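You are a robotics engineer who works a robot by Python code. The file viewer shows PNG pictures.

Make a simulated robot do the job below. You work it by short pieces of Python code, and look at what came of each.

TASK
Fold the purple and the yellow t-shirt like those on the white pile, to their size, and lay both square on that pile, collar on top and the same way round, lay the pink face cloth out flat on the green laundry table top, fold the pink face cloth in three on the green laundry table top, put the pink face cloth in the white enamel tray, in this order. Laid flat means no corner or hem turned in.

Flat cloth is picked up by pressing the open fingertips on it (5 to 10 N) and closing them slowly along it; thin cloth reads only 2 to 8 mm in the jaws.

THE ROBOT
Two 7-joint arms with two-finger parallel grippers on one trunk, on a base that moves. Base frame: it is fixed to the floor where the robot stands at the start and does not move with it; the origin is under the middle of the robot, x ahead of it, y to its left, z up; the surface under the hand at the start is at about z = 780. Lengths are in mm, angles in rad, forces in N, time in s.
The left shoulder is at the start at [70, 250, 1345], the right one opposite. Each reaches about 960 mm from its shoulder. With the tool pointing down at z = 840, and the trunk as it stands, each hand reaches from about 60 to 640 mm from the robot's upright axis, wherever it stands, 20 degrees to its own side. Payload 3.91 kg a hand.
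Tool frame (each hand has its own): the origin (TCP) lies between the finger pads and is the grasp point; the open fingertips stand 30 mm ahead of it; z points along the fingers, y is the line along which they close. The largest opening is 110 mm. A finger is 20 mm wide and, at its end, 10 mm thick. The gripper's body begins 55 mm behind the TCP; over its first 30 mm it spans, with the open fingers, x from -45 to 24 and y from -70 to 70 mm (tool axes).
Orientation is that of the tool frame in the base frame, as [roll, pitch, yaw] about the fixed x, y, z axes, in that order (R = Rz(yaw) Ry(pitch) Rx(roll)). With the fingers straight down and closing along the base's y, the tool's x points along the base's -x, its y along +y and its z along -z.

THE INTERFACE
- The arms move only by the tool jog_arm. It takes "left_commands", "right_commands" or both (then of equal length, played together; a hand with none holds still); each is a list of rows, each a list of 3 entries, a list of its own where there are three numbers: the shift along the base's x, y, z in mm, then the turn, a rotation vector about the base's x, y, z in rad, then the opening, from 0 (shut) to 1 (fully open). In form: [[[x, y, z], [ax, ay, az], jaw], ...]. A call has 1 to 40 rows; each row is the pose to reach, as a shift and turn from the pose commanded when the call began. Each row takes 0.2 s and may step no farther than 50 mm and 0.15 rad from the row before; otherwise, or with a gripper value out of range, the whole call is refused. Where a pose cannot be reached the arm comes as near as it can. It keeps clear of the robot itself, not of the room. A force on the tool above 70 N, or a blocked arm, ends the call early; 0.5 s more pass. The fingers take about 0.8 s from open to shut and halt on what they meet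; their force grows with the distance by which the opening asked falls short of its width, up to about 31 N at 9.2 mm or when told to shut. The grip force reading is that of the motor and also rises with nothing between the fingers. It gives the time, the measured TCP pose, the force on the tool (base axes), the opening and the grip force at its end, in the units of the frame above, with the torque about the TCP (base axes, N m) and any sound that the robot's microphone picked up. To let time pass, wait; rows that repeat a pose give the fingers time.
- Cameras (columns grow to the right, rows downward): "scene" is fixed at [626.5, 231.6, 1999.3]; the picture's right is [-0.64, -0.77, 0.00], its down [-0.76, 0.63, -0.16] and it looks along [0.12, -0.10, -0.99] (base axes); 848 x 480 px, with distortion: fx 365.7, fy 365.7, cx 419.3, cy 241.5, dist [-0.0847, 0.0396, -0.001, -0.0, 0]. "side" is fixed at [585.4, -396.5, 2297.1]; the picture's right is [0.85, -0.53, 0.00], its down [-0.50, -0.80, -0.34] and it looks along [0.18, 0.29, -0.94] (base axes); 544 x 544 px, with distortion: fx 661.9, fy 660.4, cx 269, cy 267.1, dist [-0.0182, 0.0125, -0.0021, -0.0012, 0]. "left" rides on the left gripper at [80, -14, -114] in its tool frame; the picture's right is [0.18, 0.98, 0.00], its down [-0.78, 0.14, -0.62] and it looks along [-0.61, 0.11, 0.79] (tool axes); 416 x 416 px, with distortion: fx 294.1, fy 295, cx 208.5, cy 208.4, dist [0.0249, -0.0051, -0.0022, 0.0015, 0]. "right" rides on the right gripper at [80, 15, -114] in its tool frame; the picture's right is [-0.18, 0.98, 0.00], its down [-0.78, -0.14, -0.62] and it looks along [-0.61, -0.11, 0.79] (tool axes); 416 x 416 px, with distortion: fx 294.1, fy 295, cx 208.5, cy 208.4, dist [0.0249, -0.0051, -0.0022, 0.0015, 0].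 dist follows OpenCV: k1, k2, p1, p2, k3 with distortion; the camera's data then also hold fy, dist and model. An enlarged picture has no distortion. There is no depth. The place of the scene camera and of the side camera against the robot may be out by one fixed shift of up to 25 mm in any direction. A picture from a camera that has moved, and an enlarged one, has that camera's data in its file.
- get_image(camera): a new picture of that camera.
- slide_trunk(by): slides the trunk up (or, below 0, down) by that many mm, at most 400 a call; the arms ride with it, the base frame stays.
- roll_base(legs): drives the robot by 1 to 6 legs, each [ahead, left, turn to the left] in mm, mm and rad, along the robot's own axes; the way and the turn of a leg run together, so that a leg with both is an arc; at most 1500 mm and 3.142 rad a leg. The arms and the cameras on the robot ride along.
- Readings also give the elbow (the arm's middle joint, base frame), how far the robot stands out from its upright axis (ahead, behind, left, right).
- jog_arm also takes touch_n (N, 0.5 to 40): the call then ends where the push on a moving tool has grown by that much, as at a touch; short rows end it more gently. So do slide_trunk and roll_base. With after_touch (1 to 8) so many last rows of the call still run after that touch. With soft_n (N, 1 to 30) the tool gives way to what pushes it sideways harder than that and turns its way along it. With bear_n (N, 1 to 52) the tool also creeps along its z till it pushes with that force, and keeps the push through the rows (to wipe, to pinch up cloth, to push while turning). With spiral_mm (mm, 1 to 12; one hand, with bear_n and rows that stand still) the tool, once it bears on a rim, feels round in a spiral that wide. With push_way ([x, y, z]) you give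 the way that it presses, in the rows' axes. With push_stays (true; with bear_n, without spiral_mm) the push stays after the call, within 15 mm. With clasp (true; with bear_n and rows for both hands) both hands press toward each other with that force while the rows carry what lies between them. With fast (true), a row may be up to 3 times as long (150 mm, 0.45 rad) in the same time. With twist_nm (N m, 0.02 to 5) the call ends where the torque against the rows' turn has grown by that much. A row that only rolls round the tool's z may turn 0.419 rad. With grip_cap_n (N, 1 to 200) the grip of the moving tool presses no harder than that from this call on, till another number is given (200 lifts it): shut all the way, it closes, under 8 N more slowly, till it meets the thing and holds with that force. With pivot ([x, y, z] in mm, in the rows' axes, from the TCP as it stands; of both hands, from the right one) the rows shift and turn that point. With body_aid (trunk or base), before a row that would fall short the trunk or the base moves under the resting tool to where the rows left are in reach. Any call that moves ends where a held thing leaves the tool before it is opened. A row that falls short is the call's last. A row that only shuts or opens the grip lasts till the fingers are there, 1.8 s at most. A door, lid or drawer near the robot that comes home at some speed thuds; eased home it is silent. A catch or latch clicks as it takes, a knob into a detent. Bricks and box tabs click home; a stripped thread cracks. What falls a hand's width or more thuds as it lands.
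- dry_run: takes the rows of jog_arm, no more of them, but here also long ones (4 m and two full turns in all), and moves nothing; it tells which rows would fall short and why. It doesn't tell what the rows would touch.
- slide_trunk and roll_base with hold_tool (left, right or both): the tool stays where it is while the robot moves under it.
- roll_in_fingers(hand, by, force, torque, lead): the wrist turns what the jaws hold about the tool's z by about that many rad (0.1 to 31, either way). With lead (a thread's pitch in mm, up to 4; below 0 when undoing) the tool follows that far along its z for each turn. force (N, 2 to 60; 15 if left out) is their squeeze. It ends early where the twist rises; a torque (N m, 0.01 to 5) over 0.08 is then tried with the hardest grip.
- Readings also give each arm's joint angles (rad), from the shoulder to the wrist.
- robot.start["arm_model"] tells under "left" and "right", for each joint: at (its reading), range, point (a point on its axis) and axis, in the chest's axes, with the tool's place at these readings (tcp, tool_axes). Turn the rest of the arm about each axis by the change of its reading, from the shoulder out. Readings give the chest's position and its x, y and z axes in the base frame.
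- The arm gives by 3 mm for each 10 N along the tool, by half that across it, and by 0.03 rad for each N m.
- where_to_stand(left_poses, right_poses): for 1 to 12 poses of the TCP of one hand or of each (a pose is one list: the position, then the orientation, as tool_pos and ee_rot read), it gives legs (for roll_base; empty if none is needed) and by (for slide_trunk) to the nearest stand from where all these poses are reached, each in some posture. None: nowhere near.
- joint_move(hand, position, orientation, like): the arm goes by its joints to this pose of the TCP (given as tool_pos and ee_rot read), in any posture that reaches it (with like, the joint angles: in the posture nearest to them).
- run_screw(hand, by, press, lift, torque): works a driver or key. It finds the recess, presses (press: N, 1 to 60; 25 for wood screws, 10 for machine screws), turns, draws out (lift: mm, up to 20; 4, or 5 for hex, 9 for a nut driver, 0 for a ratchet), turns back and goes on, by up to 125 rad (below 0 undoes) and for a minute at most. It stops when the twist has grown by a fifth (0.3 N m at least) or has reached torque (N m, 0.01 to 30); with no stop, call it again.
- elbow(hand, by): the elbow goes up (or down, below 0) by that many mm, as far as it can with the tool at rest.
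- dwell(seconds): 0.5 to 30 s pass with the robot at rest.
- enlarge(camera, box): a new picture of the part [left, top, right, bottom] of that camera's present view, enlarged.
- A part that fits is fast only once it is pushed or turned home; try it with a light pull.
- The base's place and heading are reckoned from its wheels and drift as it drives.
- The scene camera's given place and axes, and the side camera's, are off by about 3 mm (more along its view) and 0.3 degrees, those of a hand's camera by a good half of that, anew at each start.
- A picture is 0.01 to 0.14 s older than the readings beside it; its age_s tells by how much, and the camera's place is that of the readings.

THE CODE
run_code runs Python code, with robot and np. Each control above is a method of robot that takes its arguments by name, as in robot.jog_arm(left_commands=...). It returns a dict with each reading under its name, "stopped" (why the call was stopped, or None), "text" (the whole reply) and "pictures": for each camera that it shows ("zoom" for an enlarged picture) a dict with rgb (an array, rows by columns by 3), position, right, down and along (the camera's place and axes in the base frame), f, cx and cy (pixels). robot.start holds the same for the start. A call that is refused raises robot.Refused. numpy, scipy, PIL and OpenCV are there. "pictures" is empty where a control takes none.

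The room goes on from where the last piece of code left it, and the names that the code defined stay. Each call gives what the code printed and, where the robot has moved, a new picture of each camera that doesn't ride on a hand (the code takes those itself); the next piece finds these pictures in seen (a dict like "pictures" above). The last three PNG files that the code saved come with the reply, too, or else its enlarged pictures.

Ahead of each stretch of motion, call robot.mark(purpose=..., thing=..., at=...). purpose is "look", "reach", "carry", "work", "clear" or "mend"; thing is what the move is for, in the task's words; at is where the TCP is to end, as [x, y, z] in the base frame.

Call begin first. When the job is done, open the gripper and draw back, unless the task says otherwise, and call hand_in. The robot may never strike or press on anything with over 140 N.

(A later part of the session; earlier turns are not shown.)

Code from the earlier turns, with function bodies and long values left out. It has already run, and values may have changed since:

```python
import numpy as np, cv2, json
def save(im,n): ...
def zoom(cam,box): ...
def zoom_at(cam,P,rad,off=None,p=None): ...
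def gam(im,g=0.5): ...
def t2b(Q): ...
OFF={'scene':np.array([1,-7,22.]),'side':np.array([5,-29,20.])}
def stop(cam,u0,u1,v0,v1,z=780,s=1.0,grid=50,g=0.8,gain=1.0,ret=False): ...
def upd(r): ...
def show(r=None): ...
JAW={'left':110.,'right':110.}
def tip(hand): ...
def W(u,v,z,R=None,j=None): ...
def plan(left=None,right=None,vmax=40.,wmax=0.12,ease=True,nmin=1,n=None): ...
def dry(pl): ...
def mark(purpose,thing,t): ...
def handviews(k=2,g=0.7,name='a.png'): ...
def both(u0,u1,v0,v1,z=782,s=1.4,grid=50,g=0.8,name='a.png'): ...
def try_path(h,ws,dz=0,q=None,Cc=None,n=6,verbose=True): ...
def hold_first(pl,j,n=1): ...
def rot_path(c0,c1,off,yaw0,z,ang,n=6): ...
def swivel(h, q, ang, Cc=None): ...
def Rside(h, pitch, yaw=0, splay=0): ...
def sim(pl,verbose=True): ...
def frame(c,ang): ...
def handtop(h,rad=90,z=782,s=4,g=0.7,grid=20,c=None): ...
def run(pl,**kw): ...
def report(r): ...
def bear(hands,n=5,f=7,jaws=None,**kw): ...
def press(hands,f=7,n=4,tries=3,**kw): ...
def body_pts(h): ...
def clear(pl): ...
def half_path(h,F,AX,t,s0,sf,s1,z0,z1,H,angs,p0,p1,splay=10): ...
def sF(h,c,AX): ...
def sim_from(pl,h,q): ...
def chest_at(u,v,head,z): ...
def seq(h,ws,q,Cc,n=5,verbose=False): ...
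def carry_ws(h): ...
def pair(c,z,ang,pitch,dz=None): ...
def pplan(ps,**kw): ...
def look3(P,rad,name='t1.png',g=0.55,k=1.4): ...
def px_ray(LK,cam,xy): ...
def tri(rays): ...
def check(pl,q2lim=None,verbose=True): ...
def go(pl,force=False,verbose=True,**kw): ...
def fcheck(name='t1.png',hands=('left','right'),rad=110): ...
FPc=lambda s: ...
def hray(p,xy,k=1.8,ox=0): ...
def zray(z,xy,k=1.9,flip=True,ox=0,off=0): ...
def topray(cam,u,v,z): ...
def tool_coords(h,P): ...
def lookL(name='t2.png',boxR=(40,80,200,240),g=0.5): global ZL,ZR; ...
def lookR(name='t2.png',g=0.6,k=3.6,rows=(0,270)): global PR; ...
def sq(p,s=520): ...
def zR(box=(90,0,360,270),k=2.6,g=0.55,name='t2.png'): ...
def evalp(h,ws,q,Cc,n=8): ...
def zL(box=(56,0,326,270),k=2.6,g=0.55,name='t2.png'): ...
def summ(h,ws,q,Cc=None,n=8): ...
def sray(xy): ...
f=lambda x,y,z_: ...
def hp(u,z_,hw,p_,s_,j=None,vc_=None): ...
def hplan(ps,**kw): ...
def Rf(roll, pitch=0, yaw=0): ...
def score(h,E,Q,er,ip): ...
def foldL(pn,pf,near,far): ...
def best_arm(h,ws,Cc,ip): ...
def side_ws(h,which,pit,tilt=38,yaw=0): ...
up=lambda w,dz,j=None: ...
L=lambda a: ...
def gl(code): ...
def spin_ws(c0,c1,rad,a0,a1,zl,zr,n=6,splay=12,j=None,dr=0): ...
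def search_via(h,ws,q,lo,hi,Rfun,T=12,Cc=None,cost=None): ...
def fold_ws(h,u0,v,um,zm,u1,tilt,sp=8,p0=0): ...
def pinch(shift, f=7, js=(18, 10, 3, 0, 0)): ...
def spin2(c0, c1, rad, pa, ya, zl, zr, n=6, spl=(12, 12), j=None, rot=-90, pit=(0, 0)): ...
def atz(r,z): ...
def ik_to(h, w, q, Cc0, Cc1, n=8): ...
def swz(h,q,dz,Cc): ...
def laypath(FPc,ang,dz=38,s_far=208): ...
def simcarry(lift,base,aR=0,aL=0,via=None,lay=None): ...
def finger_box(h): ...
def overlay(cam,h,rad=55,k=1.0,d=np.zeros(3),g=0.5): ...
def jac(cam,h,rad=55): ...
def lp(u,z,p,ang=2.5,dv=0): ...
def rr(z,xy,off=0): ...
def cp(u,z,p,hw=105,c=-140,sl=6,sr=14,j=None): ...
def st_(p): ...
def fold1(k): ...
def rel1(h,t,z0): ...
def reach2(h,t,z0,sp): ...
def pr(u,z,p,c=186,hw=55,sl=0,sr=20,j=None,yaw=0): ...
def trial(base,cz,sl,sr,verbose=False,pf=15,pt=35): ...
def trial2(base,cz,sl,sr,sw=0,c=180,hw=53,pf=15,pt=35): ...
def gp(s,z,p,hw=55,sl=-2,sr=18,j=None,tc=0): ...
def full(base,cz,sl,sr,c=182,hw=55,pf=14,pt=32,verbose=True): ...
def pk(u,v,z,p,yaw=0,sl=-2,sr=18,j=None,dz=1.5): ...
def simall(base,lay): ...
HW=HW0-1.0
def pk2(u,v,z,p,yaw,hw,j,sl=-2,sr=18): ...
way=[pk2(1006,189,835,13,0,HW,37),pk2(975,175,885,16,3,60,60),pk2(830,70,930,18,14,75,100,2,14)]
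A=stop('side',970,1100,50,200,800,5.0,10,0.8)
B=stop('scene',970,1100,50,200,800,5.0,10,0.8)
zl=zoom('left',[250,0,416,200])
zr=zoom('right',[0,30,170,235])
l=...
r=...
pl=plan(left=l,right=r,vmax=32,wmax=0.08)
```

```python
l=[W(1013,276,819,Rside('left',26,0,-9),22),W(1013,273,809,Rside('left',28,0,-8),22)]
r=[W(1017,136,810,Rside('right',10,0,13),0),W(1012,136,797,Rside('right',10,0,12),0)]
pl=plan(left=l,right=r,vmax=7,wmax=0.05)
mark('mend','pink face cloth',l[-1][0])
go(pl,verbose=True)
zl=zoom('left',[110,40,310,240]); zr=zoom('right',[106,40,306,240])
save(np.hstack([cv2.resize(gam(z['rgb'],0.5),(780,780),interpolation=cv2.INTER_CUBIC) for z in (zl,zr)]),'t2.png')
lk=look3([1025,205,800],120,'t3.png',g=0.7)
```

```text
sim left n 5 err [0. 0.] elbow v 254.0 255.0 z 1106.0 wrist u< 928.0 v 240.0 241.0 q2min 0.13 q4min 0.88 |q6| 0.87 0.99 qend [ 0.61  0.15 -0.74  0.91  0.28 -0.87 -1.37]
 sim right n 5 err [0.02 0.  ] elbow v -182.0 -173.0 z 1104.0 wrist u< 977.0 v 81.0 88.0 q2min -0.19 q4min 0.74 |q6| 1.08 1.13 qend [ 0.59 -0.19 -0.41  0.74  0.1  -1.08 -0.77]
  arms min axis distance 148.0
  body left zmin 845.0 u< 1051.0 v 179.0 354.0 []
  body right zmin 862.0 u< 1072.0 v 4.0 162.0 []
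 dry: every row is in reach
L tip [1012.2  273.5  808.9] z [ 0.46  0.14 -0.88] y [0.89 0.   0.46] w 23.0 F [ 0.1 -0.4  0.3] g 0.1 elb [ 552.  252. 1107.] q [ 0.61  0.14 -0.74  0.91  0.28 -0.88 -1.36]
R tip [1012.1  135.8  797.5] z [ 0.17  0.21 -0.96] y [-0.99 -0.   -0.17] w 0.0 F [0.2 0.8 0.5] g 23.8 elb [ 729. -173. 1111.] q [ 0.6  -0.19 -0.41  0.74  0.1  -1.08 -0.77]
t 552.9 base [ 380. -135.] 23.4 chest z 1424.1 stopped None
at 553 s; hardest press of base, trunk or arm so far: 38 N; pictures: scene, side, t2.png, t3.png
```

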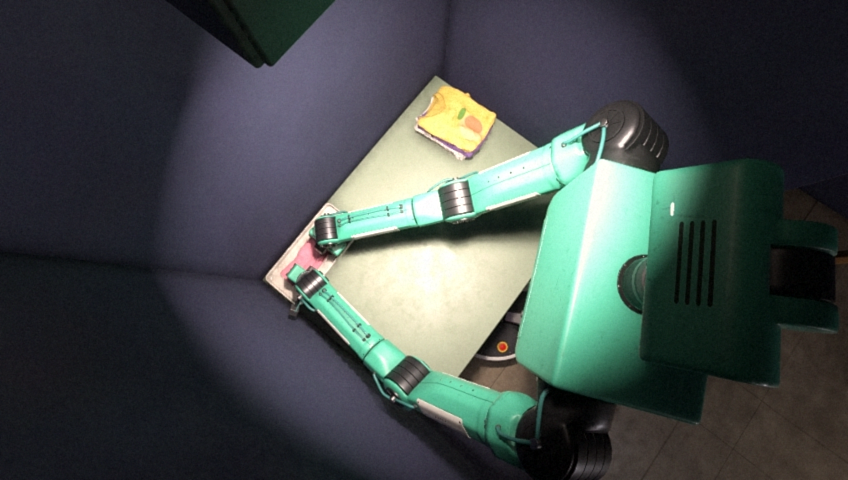

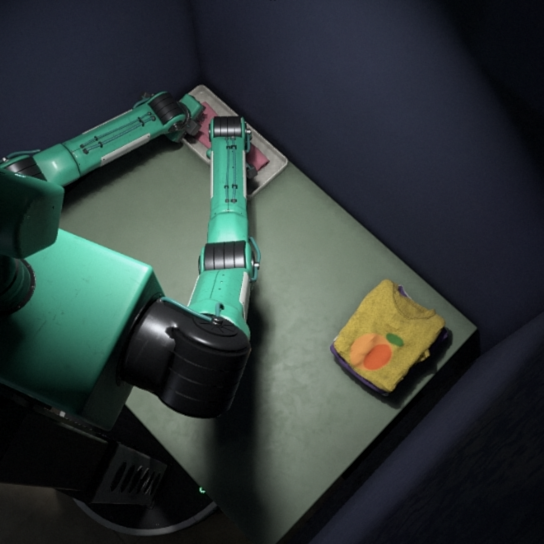

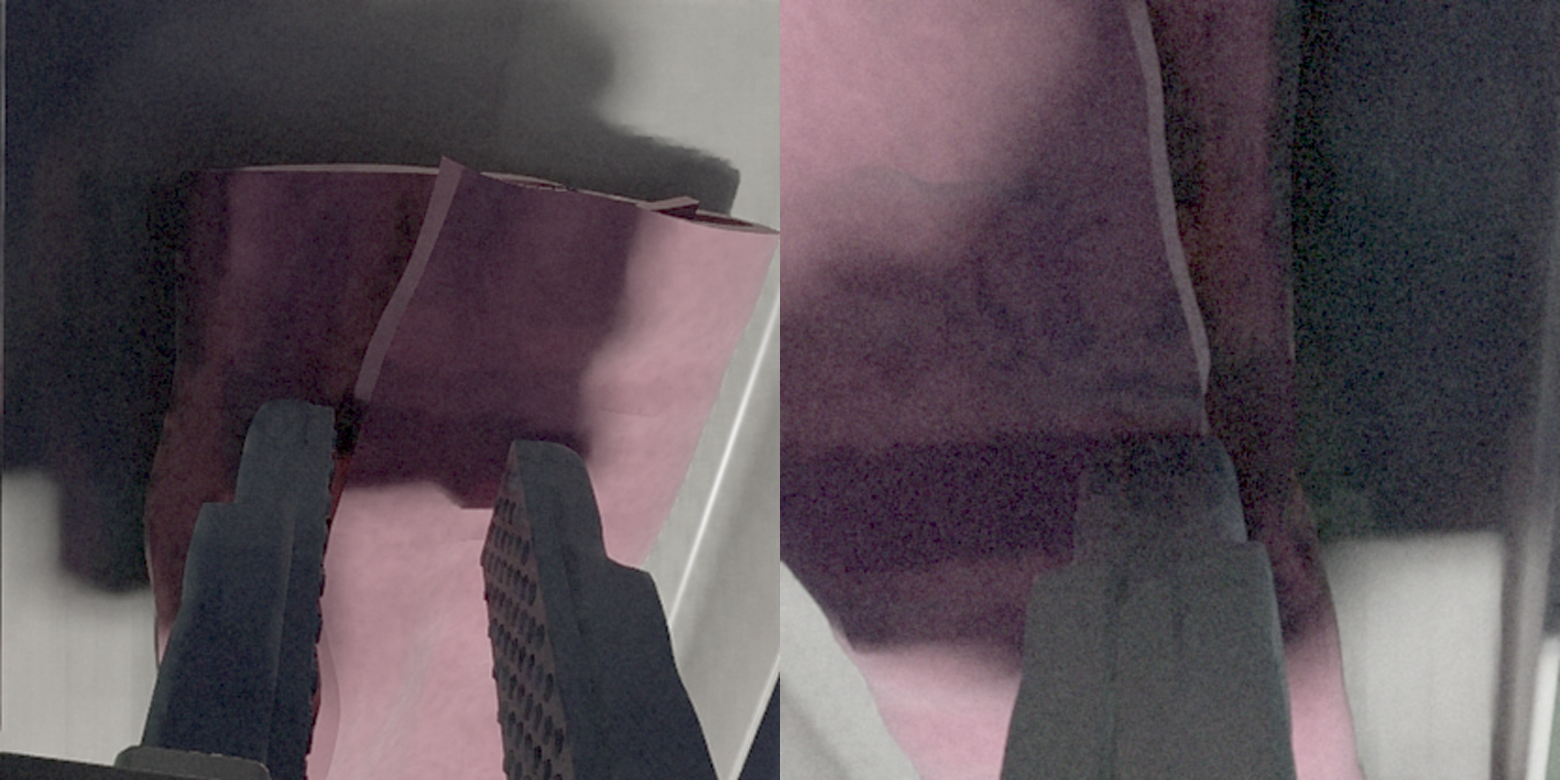

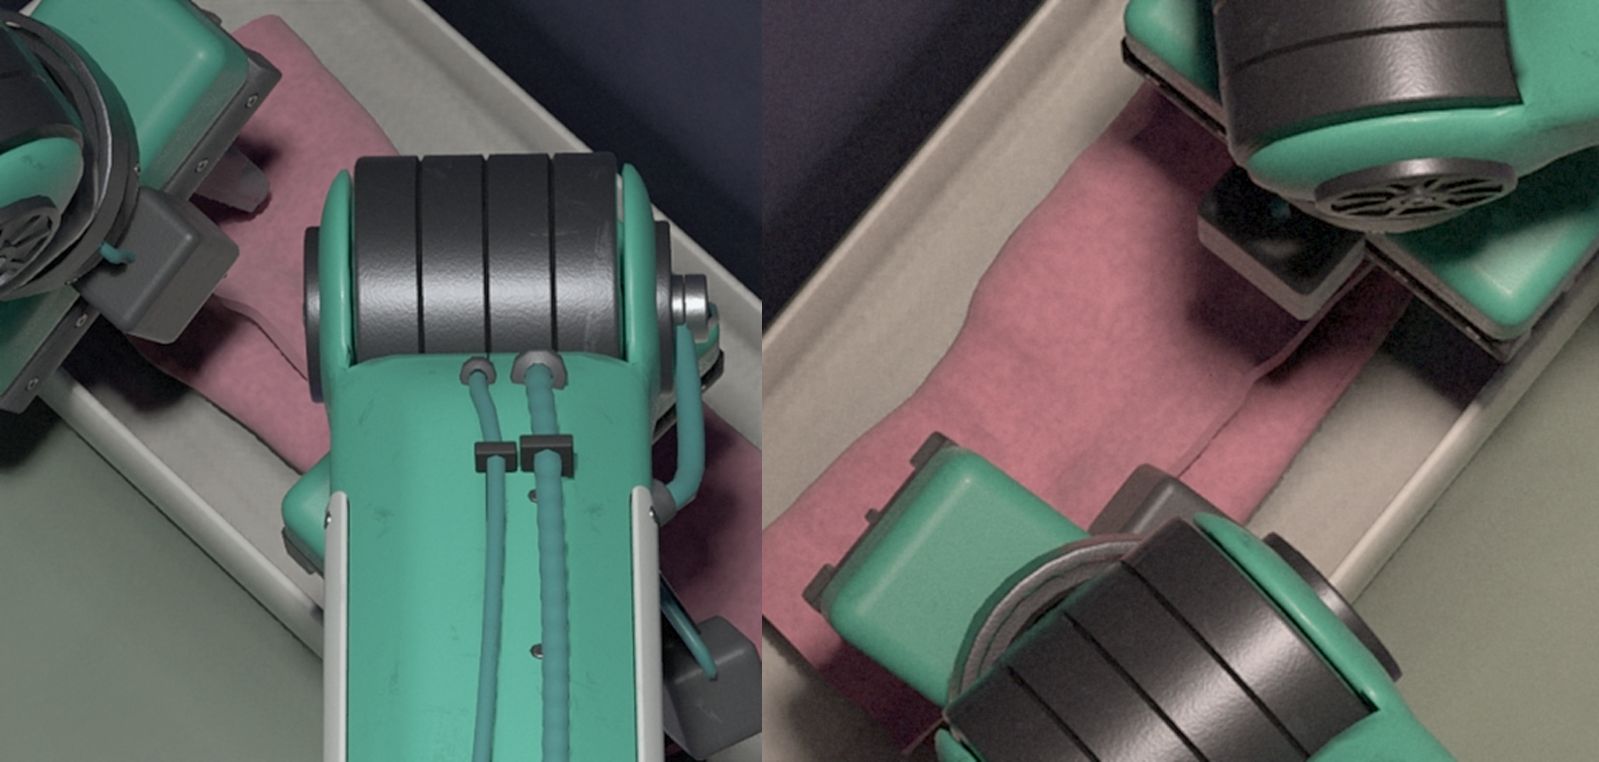

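```python
pl=plan(left=[W(1013.5,273,804,Rside('left',20,0,-8),23)],vmax=3,wmax=0.05)
mark('mend','pink face cloth',[1013.5,273,804])
go(pl,verbose=False)
zl=zoom('left',[110,40,310,240]); A=cv2.resize(gam(zl['rgb'],0.5),(780,780),interpolation=cv2.INTER_CUBIC)
zz=zoom_at('side',t2b([1020,272,803]),50,OFF['side']); B=cv2.resize(gam(zz['rgb'],0.5),(780,780),interpolation=cv2.INTER_CUBIC)
save(np.hstack([A,B]),'t2.png')
```

```text
dry: every row is in reach
L tip [1013.6  272.8  804. ] z [ 0.34  0.14 -0.93] y [ 0.94 -0.    0.35] w 23.0 F [-0.2 -0.3  1.5] g 0.1 elb [ 580.  243. 1124.] q [ 0.68  0.09 -0.75  0.78  0.34 -0.96 -1.43]
R tip [1012.2  136.2  797.2] z [ 0.17  0.2  -0.96] y [-0.99 -0.   -0.17] w 0.0 F [-0.3  0.4  0.4] g 24.4 elb [ 729. -173. 1111.] q [ 0.6  -0.19 -0.41  0.73  0.1  -1.08 -0.77]
t 554.1 base [ 380. -135.] 23.4 chest z 1424.1 stopped None
at 554 s; hardest press of base, trunk or arm so far: 38 N; pictures: scene, side, t2.png
```

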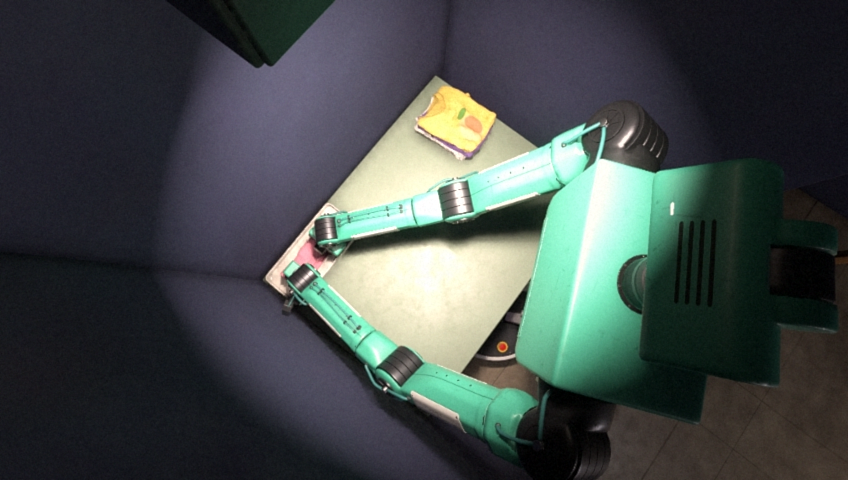

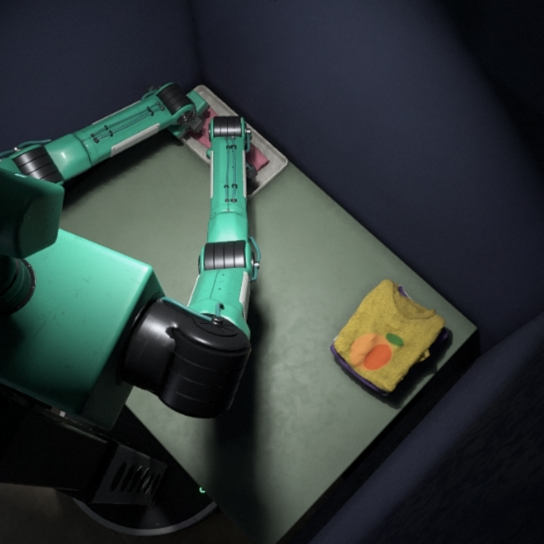

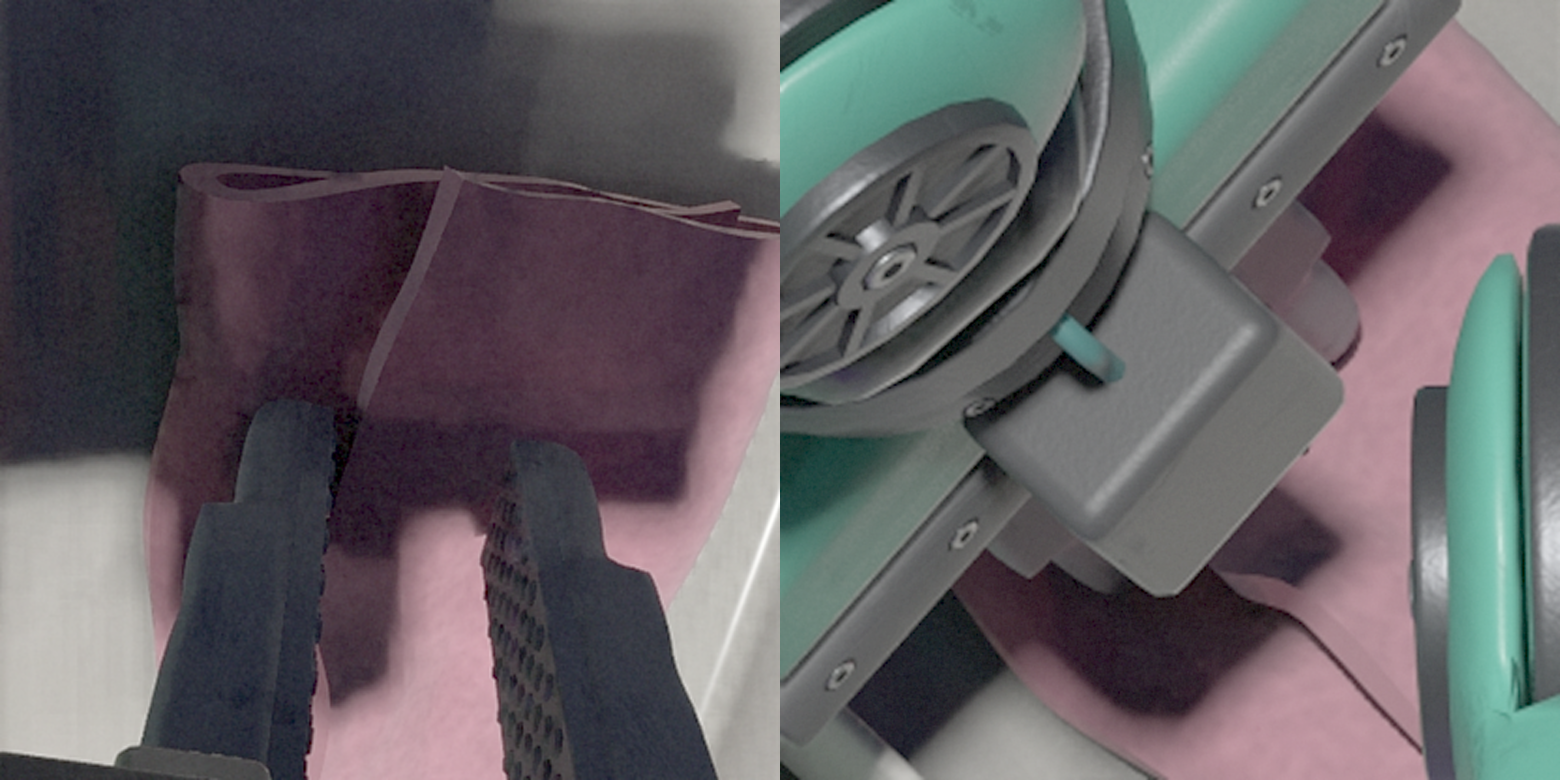

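```python
rows=[[[0,0,0.5],[0,0,0],18/110],[[0,0,1.0],[0,0,0],13/110],[[0,0,1.0],[0,0,0],7/110],[[0,0,1.0],[0,0,0],0.]]
r=upd(robot.jog_arm(left_commands=rows+[rows[-1]])); JAW['left']=0.; report(r); show()
pl=plan(left=[W(*(tip('left')+[-3,0,7]),Rside('left',24,0,-8),0)],vmax=4,wmax=0.05)
go(pl,verbose=False)
zl=zoom('left',[110,40,330,260]); A=cv2.resize(gam(zl['rgb'],0.5),(780,780),interpolation=cv2.INTER_CUBIC)
zz=zoom_at('side',t2b([1020,262,803]),60,OFF['side']); B=cv2.resize(gam(zz['rgb'],0.5),(780,780),interpolation=cv2.INTER_CUBIC)
save(np.hstack([A,B]),'t2.png')
```

```text
L tip [1012.6  272.7  805.2] z [ 0.34  0.14 -0.93] y [0.94 0.   0.34] w 0.0 F [-0.2 -0.3  0.1] g 23.8 elb [ 581.  244. 1123.] q [ 0.68  0.1  -0.75  0.79  0.34 -0.97 -1.43]
R tip [1012.2  136.1  797.2] z [ 0.17  0.2  -0.96] y [-0.99 -0.   -0.17] w 0.0 F [-0.1  0.5  0.5] g 24.2 elb [ 729. -173. 1111.] q [ 0.6  -0.19 -0.41  0.74  0.1  -1.08 -0.77]
t 556.7 base [ 380. -135.] 23.4 chest z 1424.1 stopped None
 dry: every row is in reach
L tip [1009.8  273.4  811.9] z [ 0.41  0.14 -0.9 ] y [ 0.91 -0.    0.41] w 0.0 F [-0.3 -0.8  0.2] g 23.3 elb [ 560.  253. 1112.] q [ 0.63  0.14 -0.74  0.89  0.31 -0.94 -1.39]
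R tip [1012.2  136.2  797.2] z [ 0.17  0.2  -0.96] y [-0.99 -0.   -0.17] w 0.0 F [-0.1  0.5  0.5] g 24.0 elb [ 729. -173. 1111.] q [ 0.6  -0.19 -0.41  0.73  0.1  -1.08 -0.77]
t 557.8 base [ 380. -135.] 23.4 chest z 1424.1 stopped None
at 558 s; hardest press of base, trunk or arm so far: 38 N; pictures: scene, side, t2.png
```

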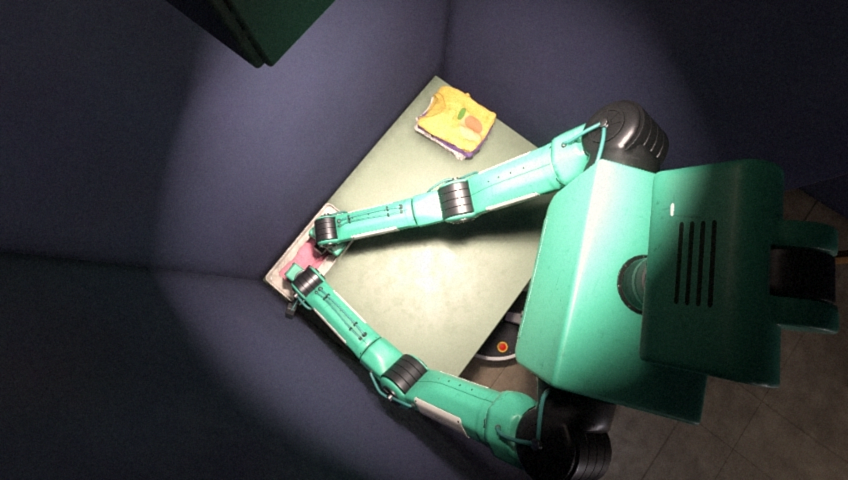

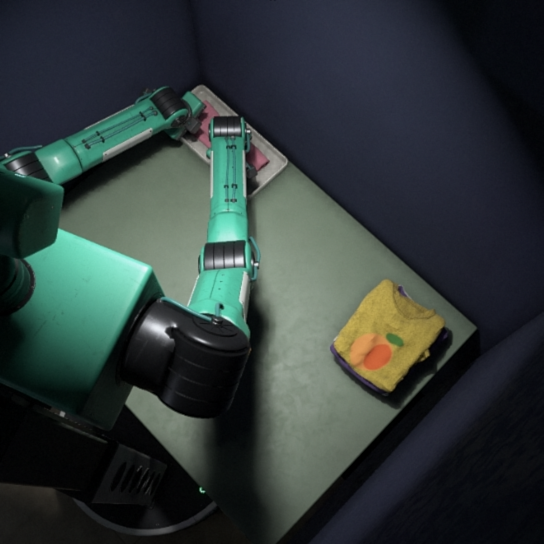

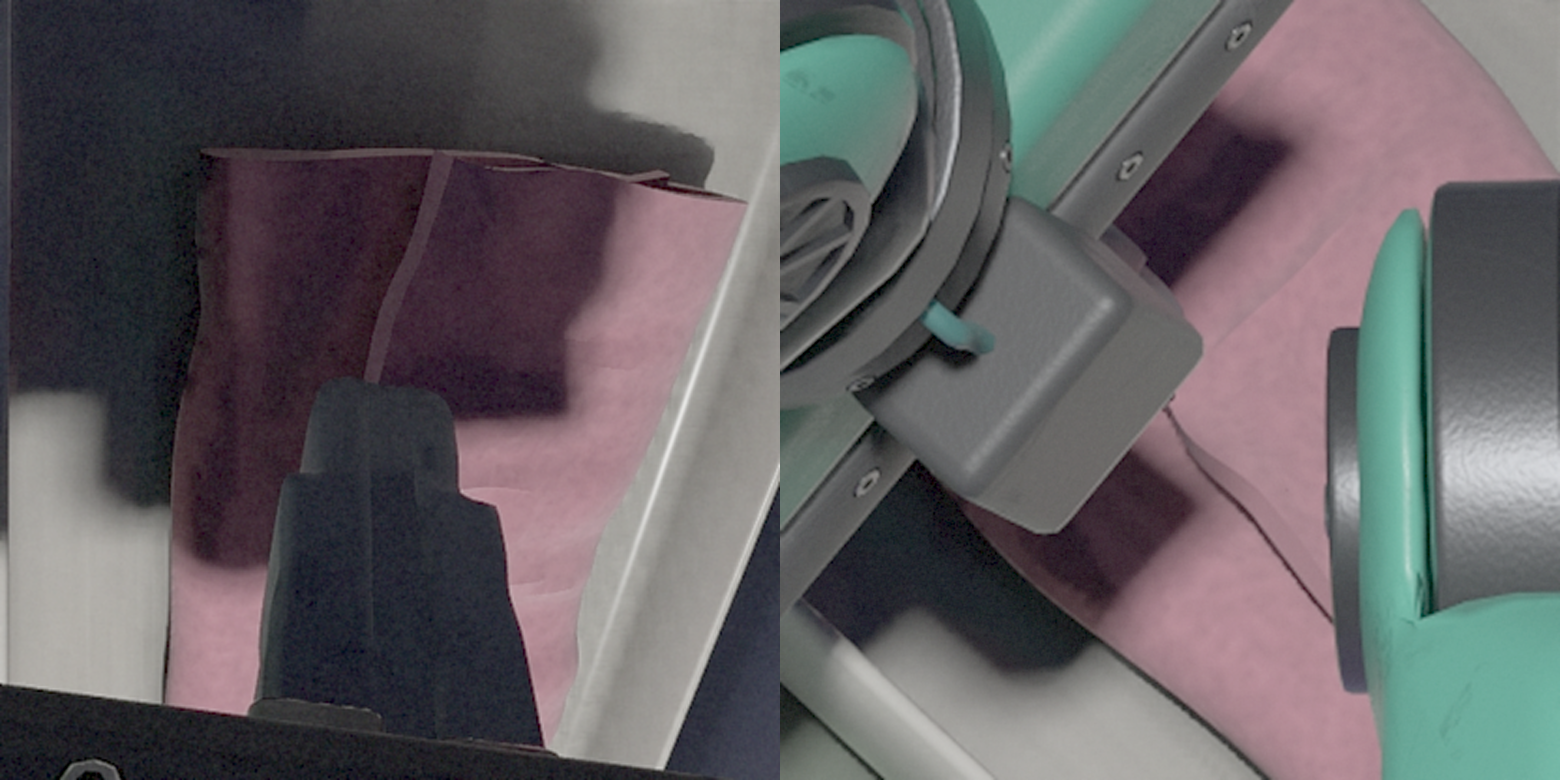

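```python
l=[W(1020,284,814,Rside('left',20,0,-10),0),W(1024,287,808,Rside('left',18,0,-11),0),W(1024,287,804,Rside('left',18,0,-11),0)]
r=[W(1012,136,796.3,None,0),W(1012,136,795.3,None,0),W(1012,136,794.5,None,0)]
pl=plan(left=l,right=r,vmax=6,wmax=0.05)
mark('mend','pink face cloth',[1004,287,804])
go(pl,verbose=True)
zl=zoom('left',[110,40,330,260]); A=cv2.resize(gam(zl['rgb'],0.5),(780,780),interpolation=cv2.INTER_CUBIC)
save(np.hstack([A,handtop('left',65,802,6,0.5,10)]),'t2.png')
```

```text
sim left n 6 err [0.01 0.  ] elbow v 235.0 253.0 z 1115.0 wrist u< 954.0 v 243.0 245.0 q2min 0.05 q4min 0.65 |q6| 0.95 0.98 qend [ 0.75  0.05 -0.76  0.65  0.31 -0.96 -1.43]
 sim right n 6 err [0.01 0.  ] elbow v -172.0 -172.0 z 1111.0 wrist u< 972.0 v 89.0 90.0 q2min -0.19 q4min 0.72 |q6| 1.07 1.08 qend [ 0.6  -0.19 -0.41  0.72  0.1  -1.07 -0.77]
  arms min axis distance 148.0
  body left zmin 854.0 u< 1067.0 v 182.0 357.0 []
  body right zmin 860.0 u< 1068.0 v 9.0 163.0 []
 dry: every row is in reach
L tip [1024.4  285.9  804.2] z [ 0.3   0.19 -0.93] y [ 0.95 -0.    0.31] w 0.0 F [ 0.3 -0.1  0.5] g 23.2 elb [ 606.  234. 1141.] q [ 0.75  0.05 -0.76  0.65  0.3  -0.96 -1.43]
R tip [1012.1  135.9  794.9] z [ 0.17  0.2  -0.96] y [-0.99 -0.   -0.17] w 0.0 F [-0.5  0.4  0.8] g 24.7 elb [ 729. -172. 1112.] q [ 0.6  -0.19 -0.41  0.72  0.1  -1.07 -0.77]
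t 559.3 base [ 380. -135.] 23.4 chest z 1424.1 stopped None
at 559 s; hardest press of base, trunk or arm so far: 38 N; pictures: scene, side, t2.png
```

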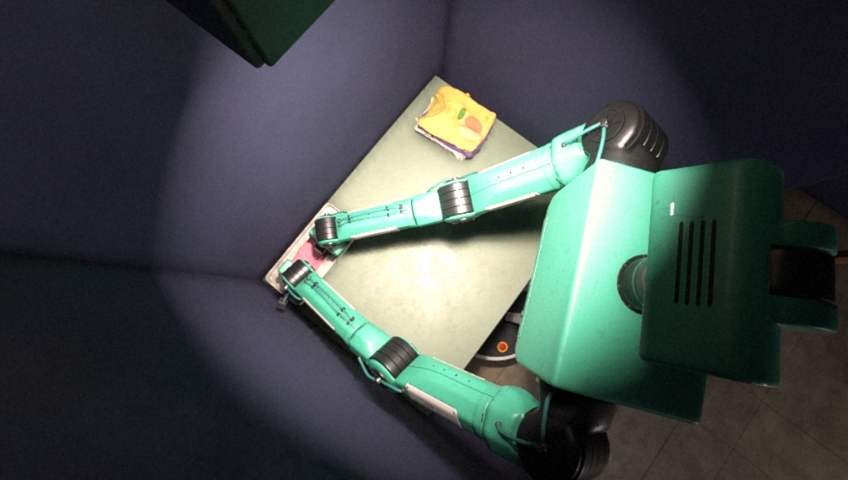

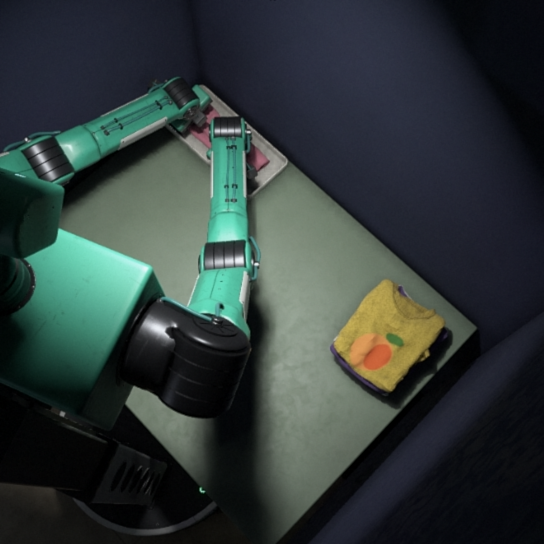

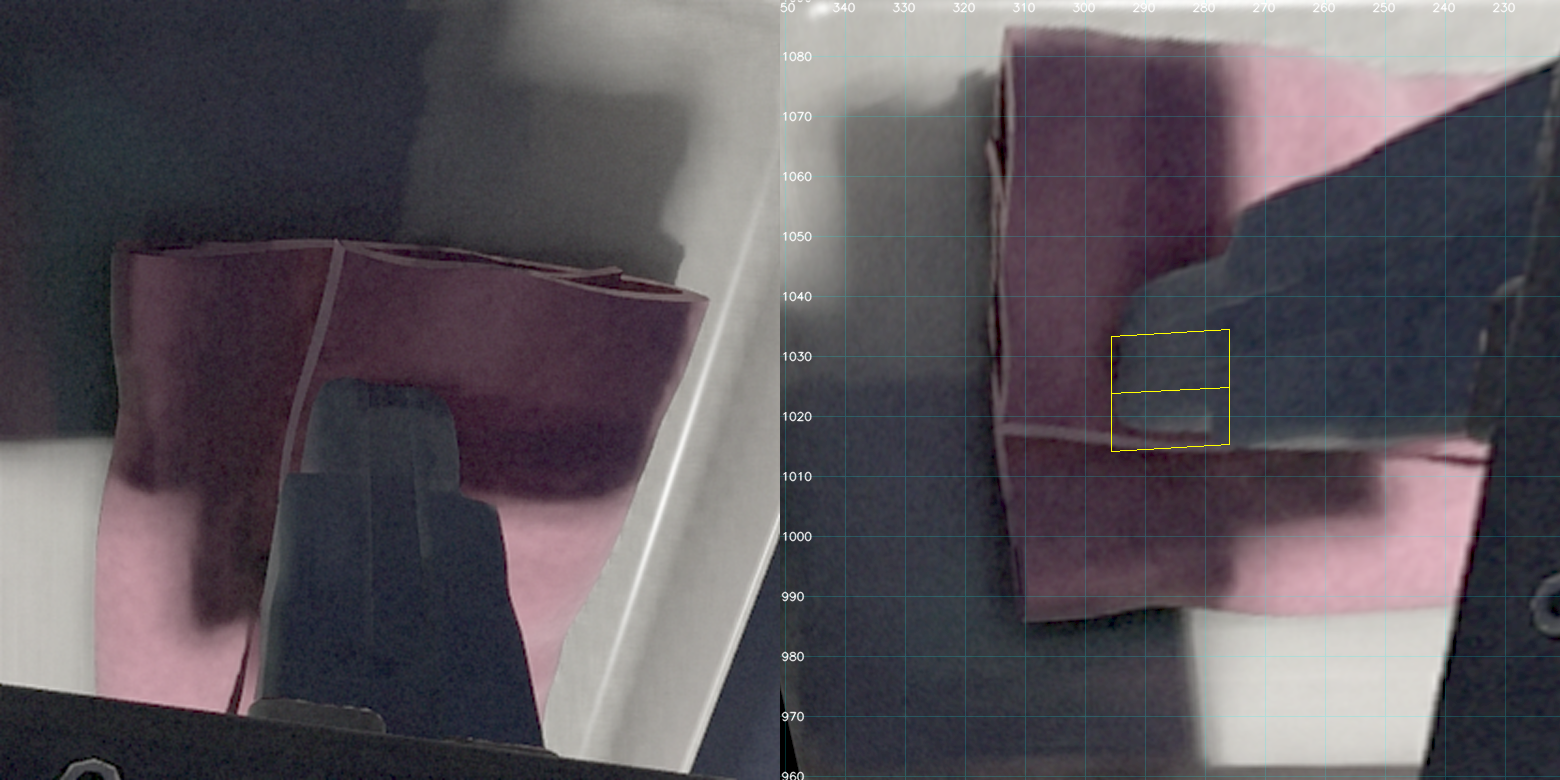

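```python
pl=plan(left=[W(1021,286.5,803,Rside('left',18,0,-11),0),W(1013,286.5,803,Rside('left',18,0,-11),0)],right=[W(1012,136,793.6,None,0),W(1012,136,793,None,0)],vmax=3.5,wmax=0.05)
go(pl,verbose=False)
zl=zoom('left',[110,40,330,260]); A=cv2.resize(gam(zl['rgb'],0.5),(780,780),interpolation=cv2.INTER_CUBIC)
save(np.hstack([A,handtop('left',65,802,6,0.5,10,c=np.array([1024.4,285.9,800]))]),'t2.png')
both(920,1160,0,380,z=798,s=2.0,grid=20,g=0.8,name='t1.png')
```

```text
dry: every row is in reach
L tip [1012.8  286.7  803.7] z [ 0.3   0.19 -0.93] y [ 0.95 -0.    0.31] w 0.0 F [-0.1 -0.5  0.6] g 24.0 elb [ 592.  242. 1131.] q [ 0.71  0.08 -0.77  0.73  0.3  -0.99 -1.41]
R tip [1012.   136.1  793.1] z [ 0.17  0.2  -0.96] y [-0.98 -0.   -0.17] w 0.0 F [0.2 0.3 2.1] g 24.1 elb [ 729. -172. 1112.] q [ 0.6  -0.19 -0.41  0.72  0.1  -1.07 -0.77]
t 560.6 base [ 380. -135.] 23.4 chest z 1424.1 stopped None
at 561 s; hardest press of base, trunk or arm so far: 38 N; pictures: scene, side, t2.png, t1.png
```

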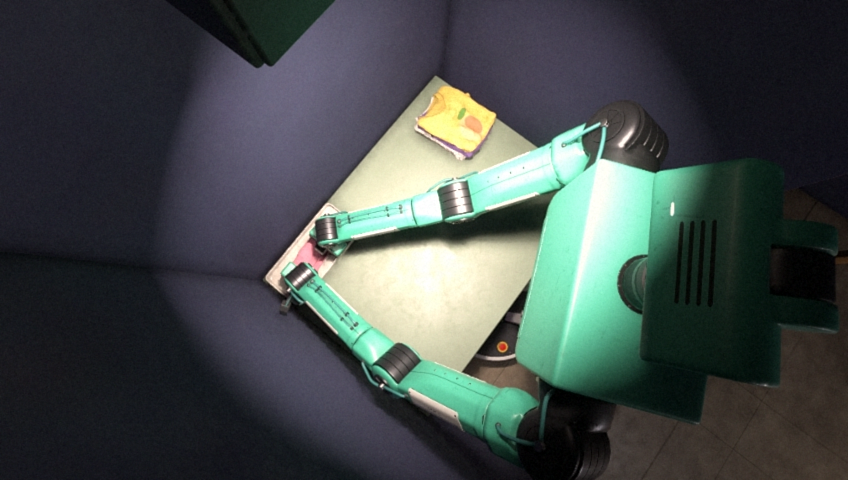

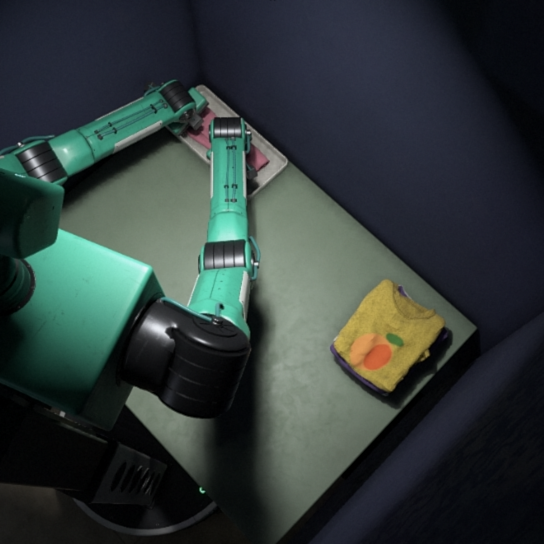

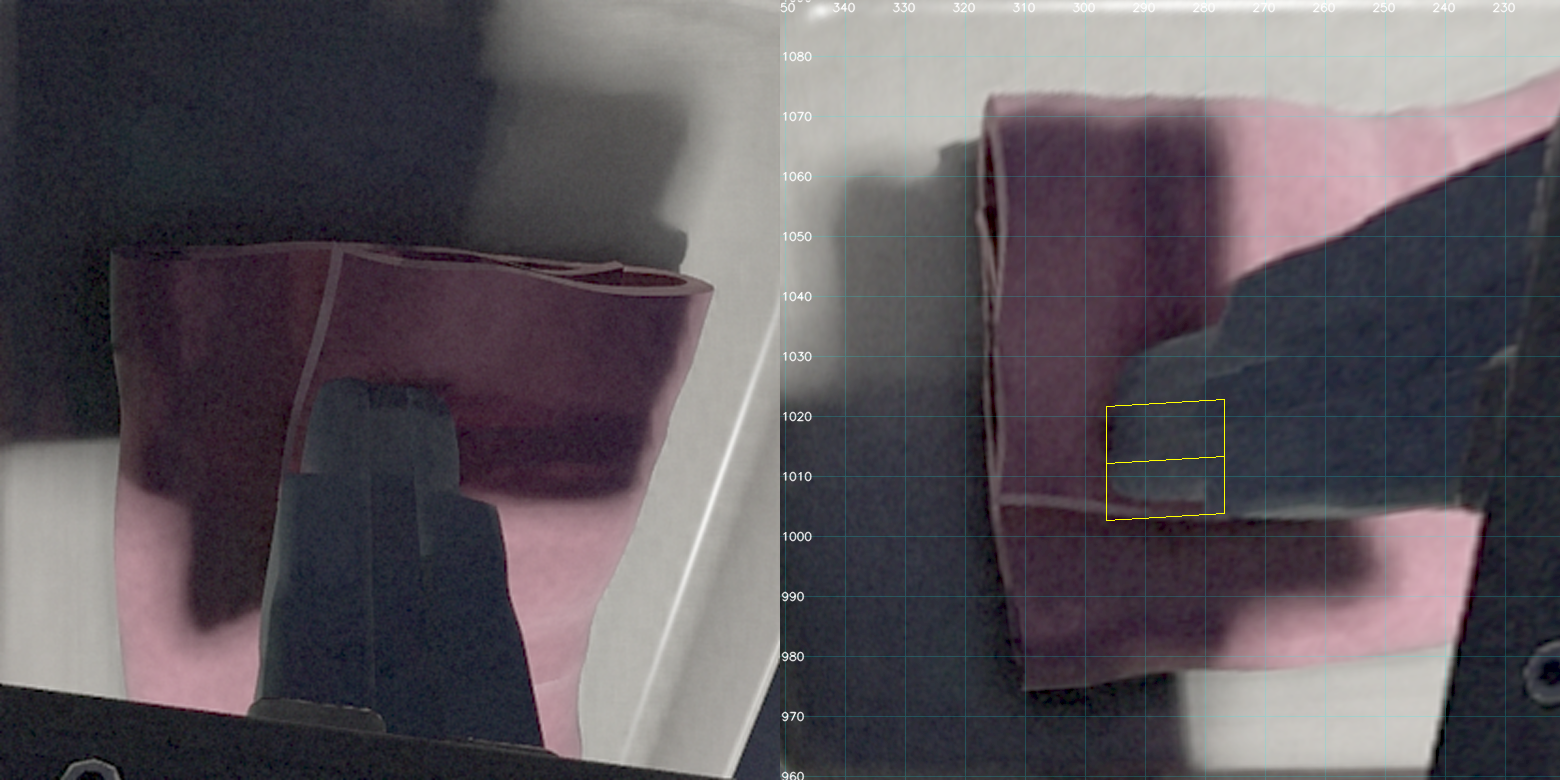

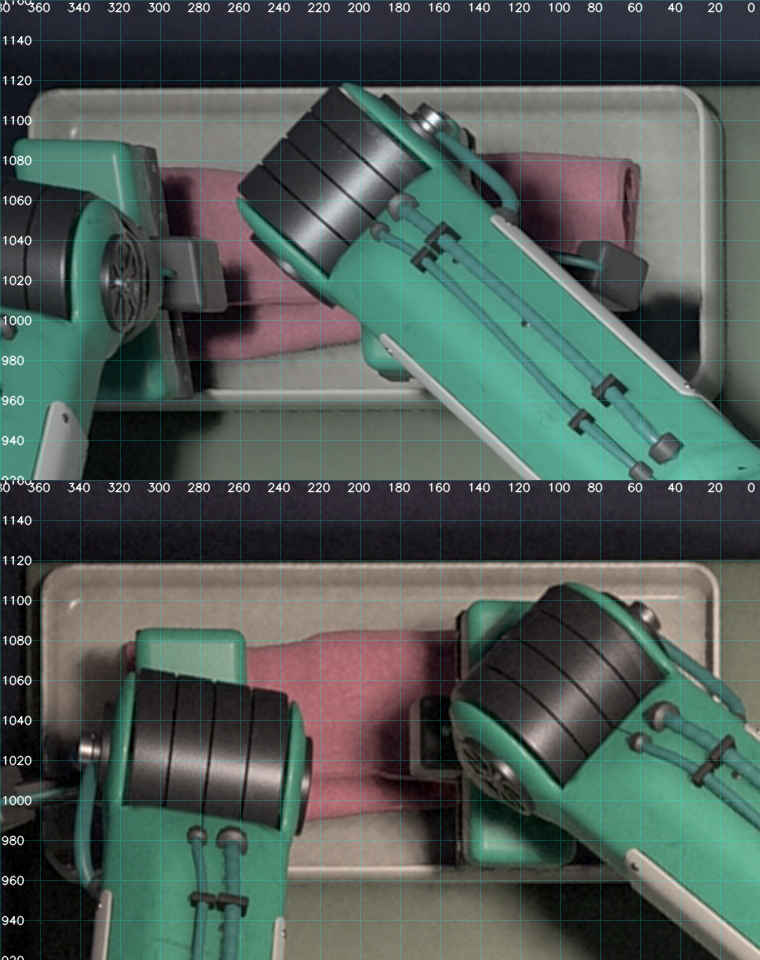

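```python
pl=plan(left=[W(1019,286.5,803,Rside('left',18,0,-11),0),W(1026,286.3,803,Rside('left',18,0,-11),0)],vmax=4.5,wmax=0.05)
mark('mend','pink face cloth',[1026,286.3,803])
go(pl,verbose=False)
A=handtop('left',65,802,6,0.5,10,c=np.array([1024.4,285.9,800]))
save(A,'t2.png')
both(920,1160,0,380,z=798,s=2.0,grid=20,g=0.8,name='t1.png')
```

```text
dry: every row is in reach
L tip [1026.3  286.4  802.5] z [ 0.3   0.19 -0.93] y [ 0.95 -0.    0.31] w 0.0 F [-0.7 -0.3  1.1] g 24.0 elb [ 610.  232. 1143.] q [ 0.76  0.04 -0.76  0.62  0.31 -0.95 -1.43]
R tip [1012.   136.1  793.2] z [ 0.17  0.2  -0.96] y [-0.98 -0.   -0.17] w 0.0 F [0.2 0.4 1.9] g 24.0 elb [ 729. -172. 1112.] q [ 0.6  -0.19 -0.41  0.72  0.1  -1.07 -0.77]
t 561.7 base [ 380. -135.] 23.4 chest z 1424.1 stopped None
at 562 s; hardest press of base, trunk or arm so far: 38 N; pictures: scene, side, t2.png, t1.png
```

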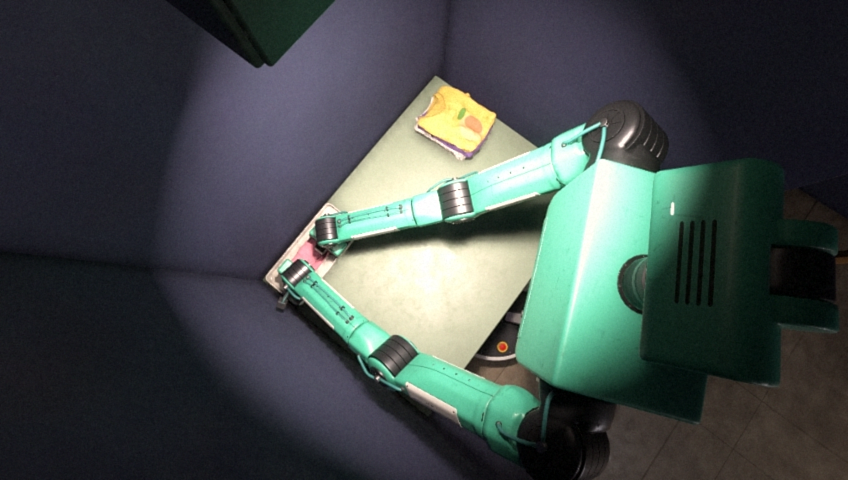

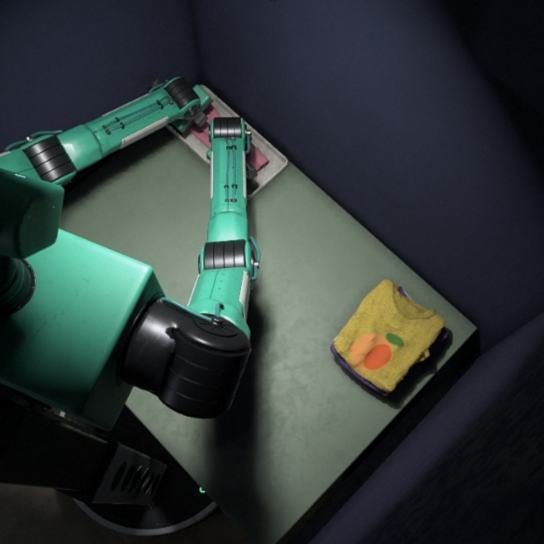

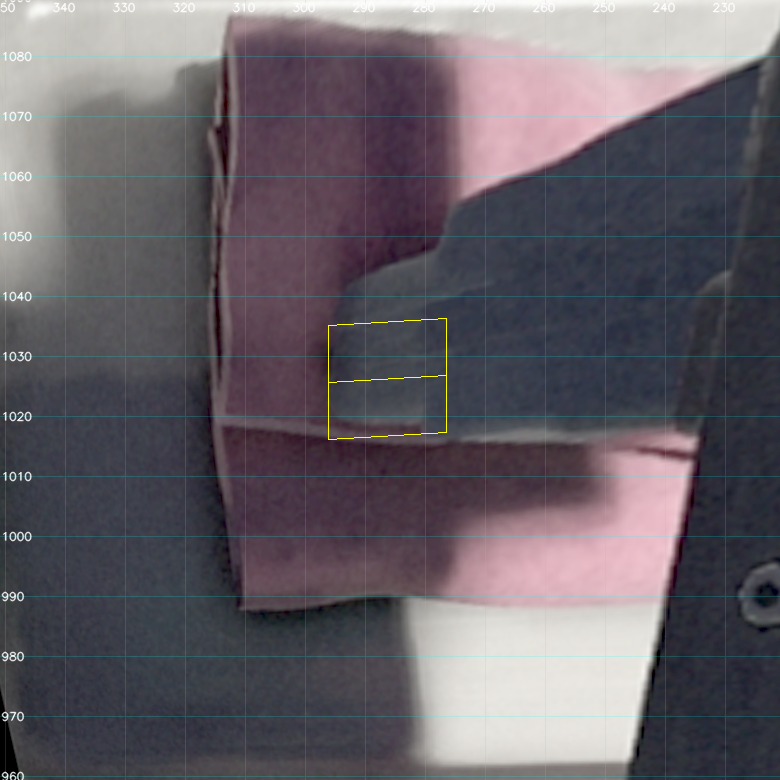

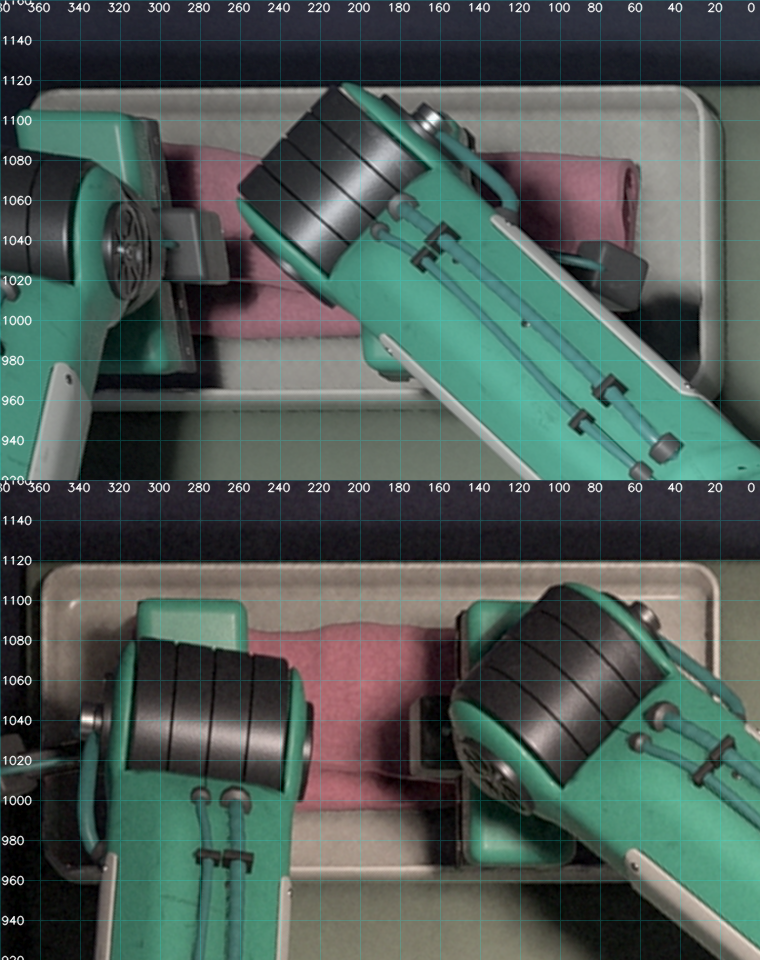

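```python
l=[W(1025,286,835,Rside('left',18,0,-11),0),W(985,250,885,Rside('left',18,3,-7),40),W(790,125,935,Rside('left',18,14,2),105)]
r=[W(1011,136,828,Rside('right',11,0,12),0),W(965,105,882,Rside('right',15,3,14),40),W(828,-25,932,Rside('right',18,14,14),105)]
pl=plan(left=l,right=r,vmax=34,wmax=0.08)
mark('clear','pink face cloth',l[-1][0])
go(pl,verbose=True)
upd(robot.dwell(seconds=1.0))
both(920,1160,0,380,z=797,s=2.0,grid=20,g=0.9,name='t2.png')
lk=look3([1035,188,795],170,'t3.png',g=0.9)
both(780,1100,-610,-320,z=875,s=2.4,grid=20,g=0.9,name='t1.png')
```

```text
sim left n 13 err [0.01 0.  ] elbow v 237.0 272.0 z 1051.0 wrist u< 956.0 v 114.0 242.0 q2min 0.05 q4min 0.68 |q6| 0.99 1.61 qend [ 0.21  0.31 -0.73  1.96  0.22 -1.61 -0.93]
 sim right n 13 err [0.01 0.  ] elbow v -387.0 -176.0 z 1027.0 wrist u< 970.0 v -95.0 89.0 q2min -0.18 q4min 0.78 |q6| 1.11 1.53 qend [-0.02  0.16 -0.52  2.03  0.11 -1.53 -0.88]
  arms min axis distance 150.0
  body left zmin 863.0 u< 1070.0 v 59.0 356.0 []
  body right zmin 869.0 u< 1067.0 v -170.0 163.0 []
 dry: every row is in reach
L tip [789.3 125.1 935.9] z [ 0.31  0.04 -0.95] y [0.92 0.23 0.31] w 105.1 F [-0.  -0.5  0.1] g 0.1 elb [ 388.  251. 1049.] q [ 0.19  0.3  -0.71  1.96  0.22 -1.61 -0.95]
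R tip [827.6 -25.3 932. ] z [ 0.23  0.31 -0.92] y [-0.92 -0.23 -0.31] w 105.1 F [-0.1  0.6  0.2] g 0.1 elb [ 573. -385. 1028.] q [-0.02  0.15 -0.52  2.02  0.11 -1.53 -0.89]
t 564.9 base [ 380. -135.] 23.4 chest z 1424.3 stopped None
at 566 s; hardest press of base, trunk or arm so far: 38 N; pictures: scene, side, t2.png, t3.png, t1.png
```

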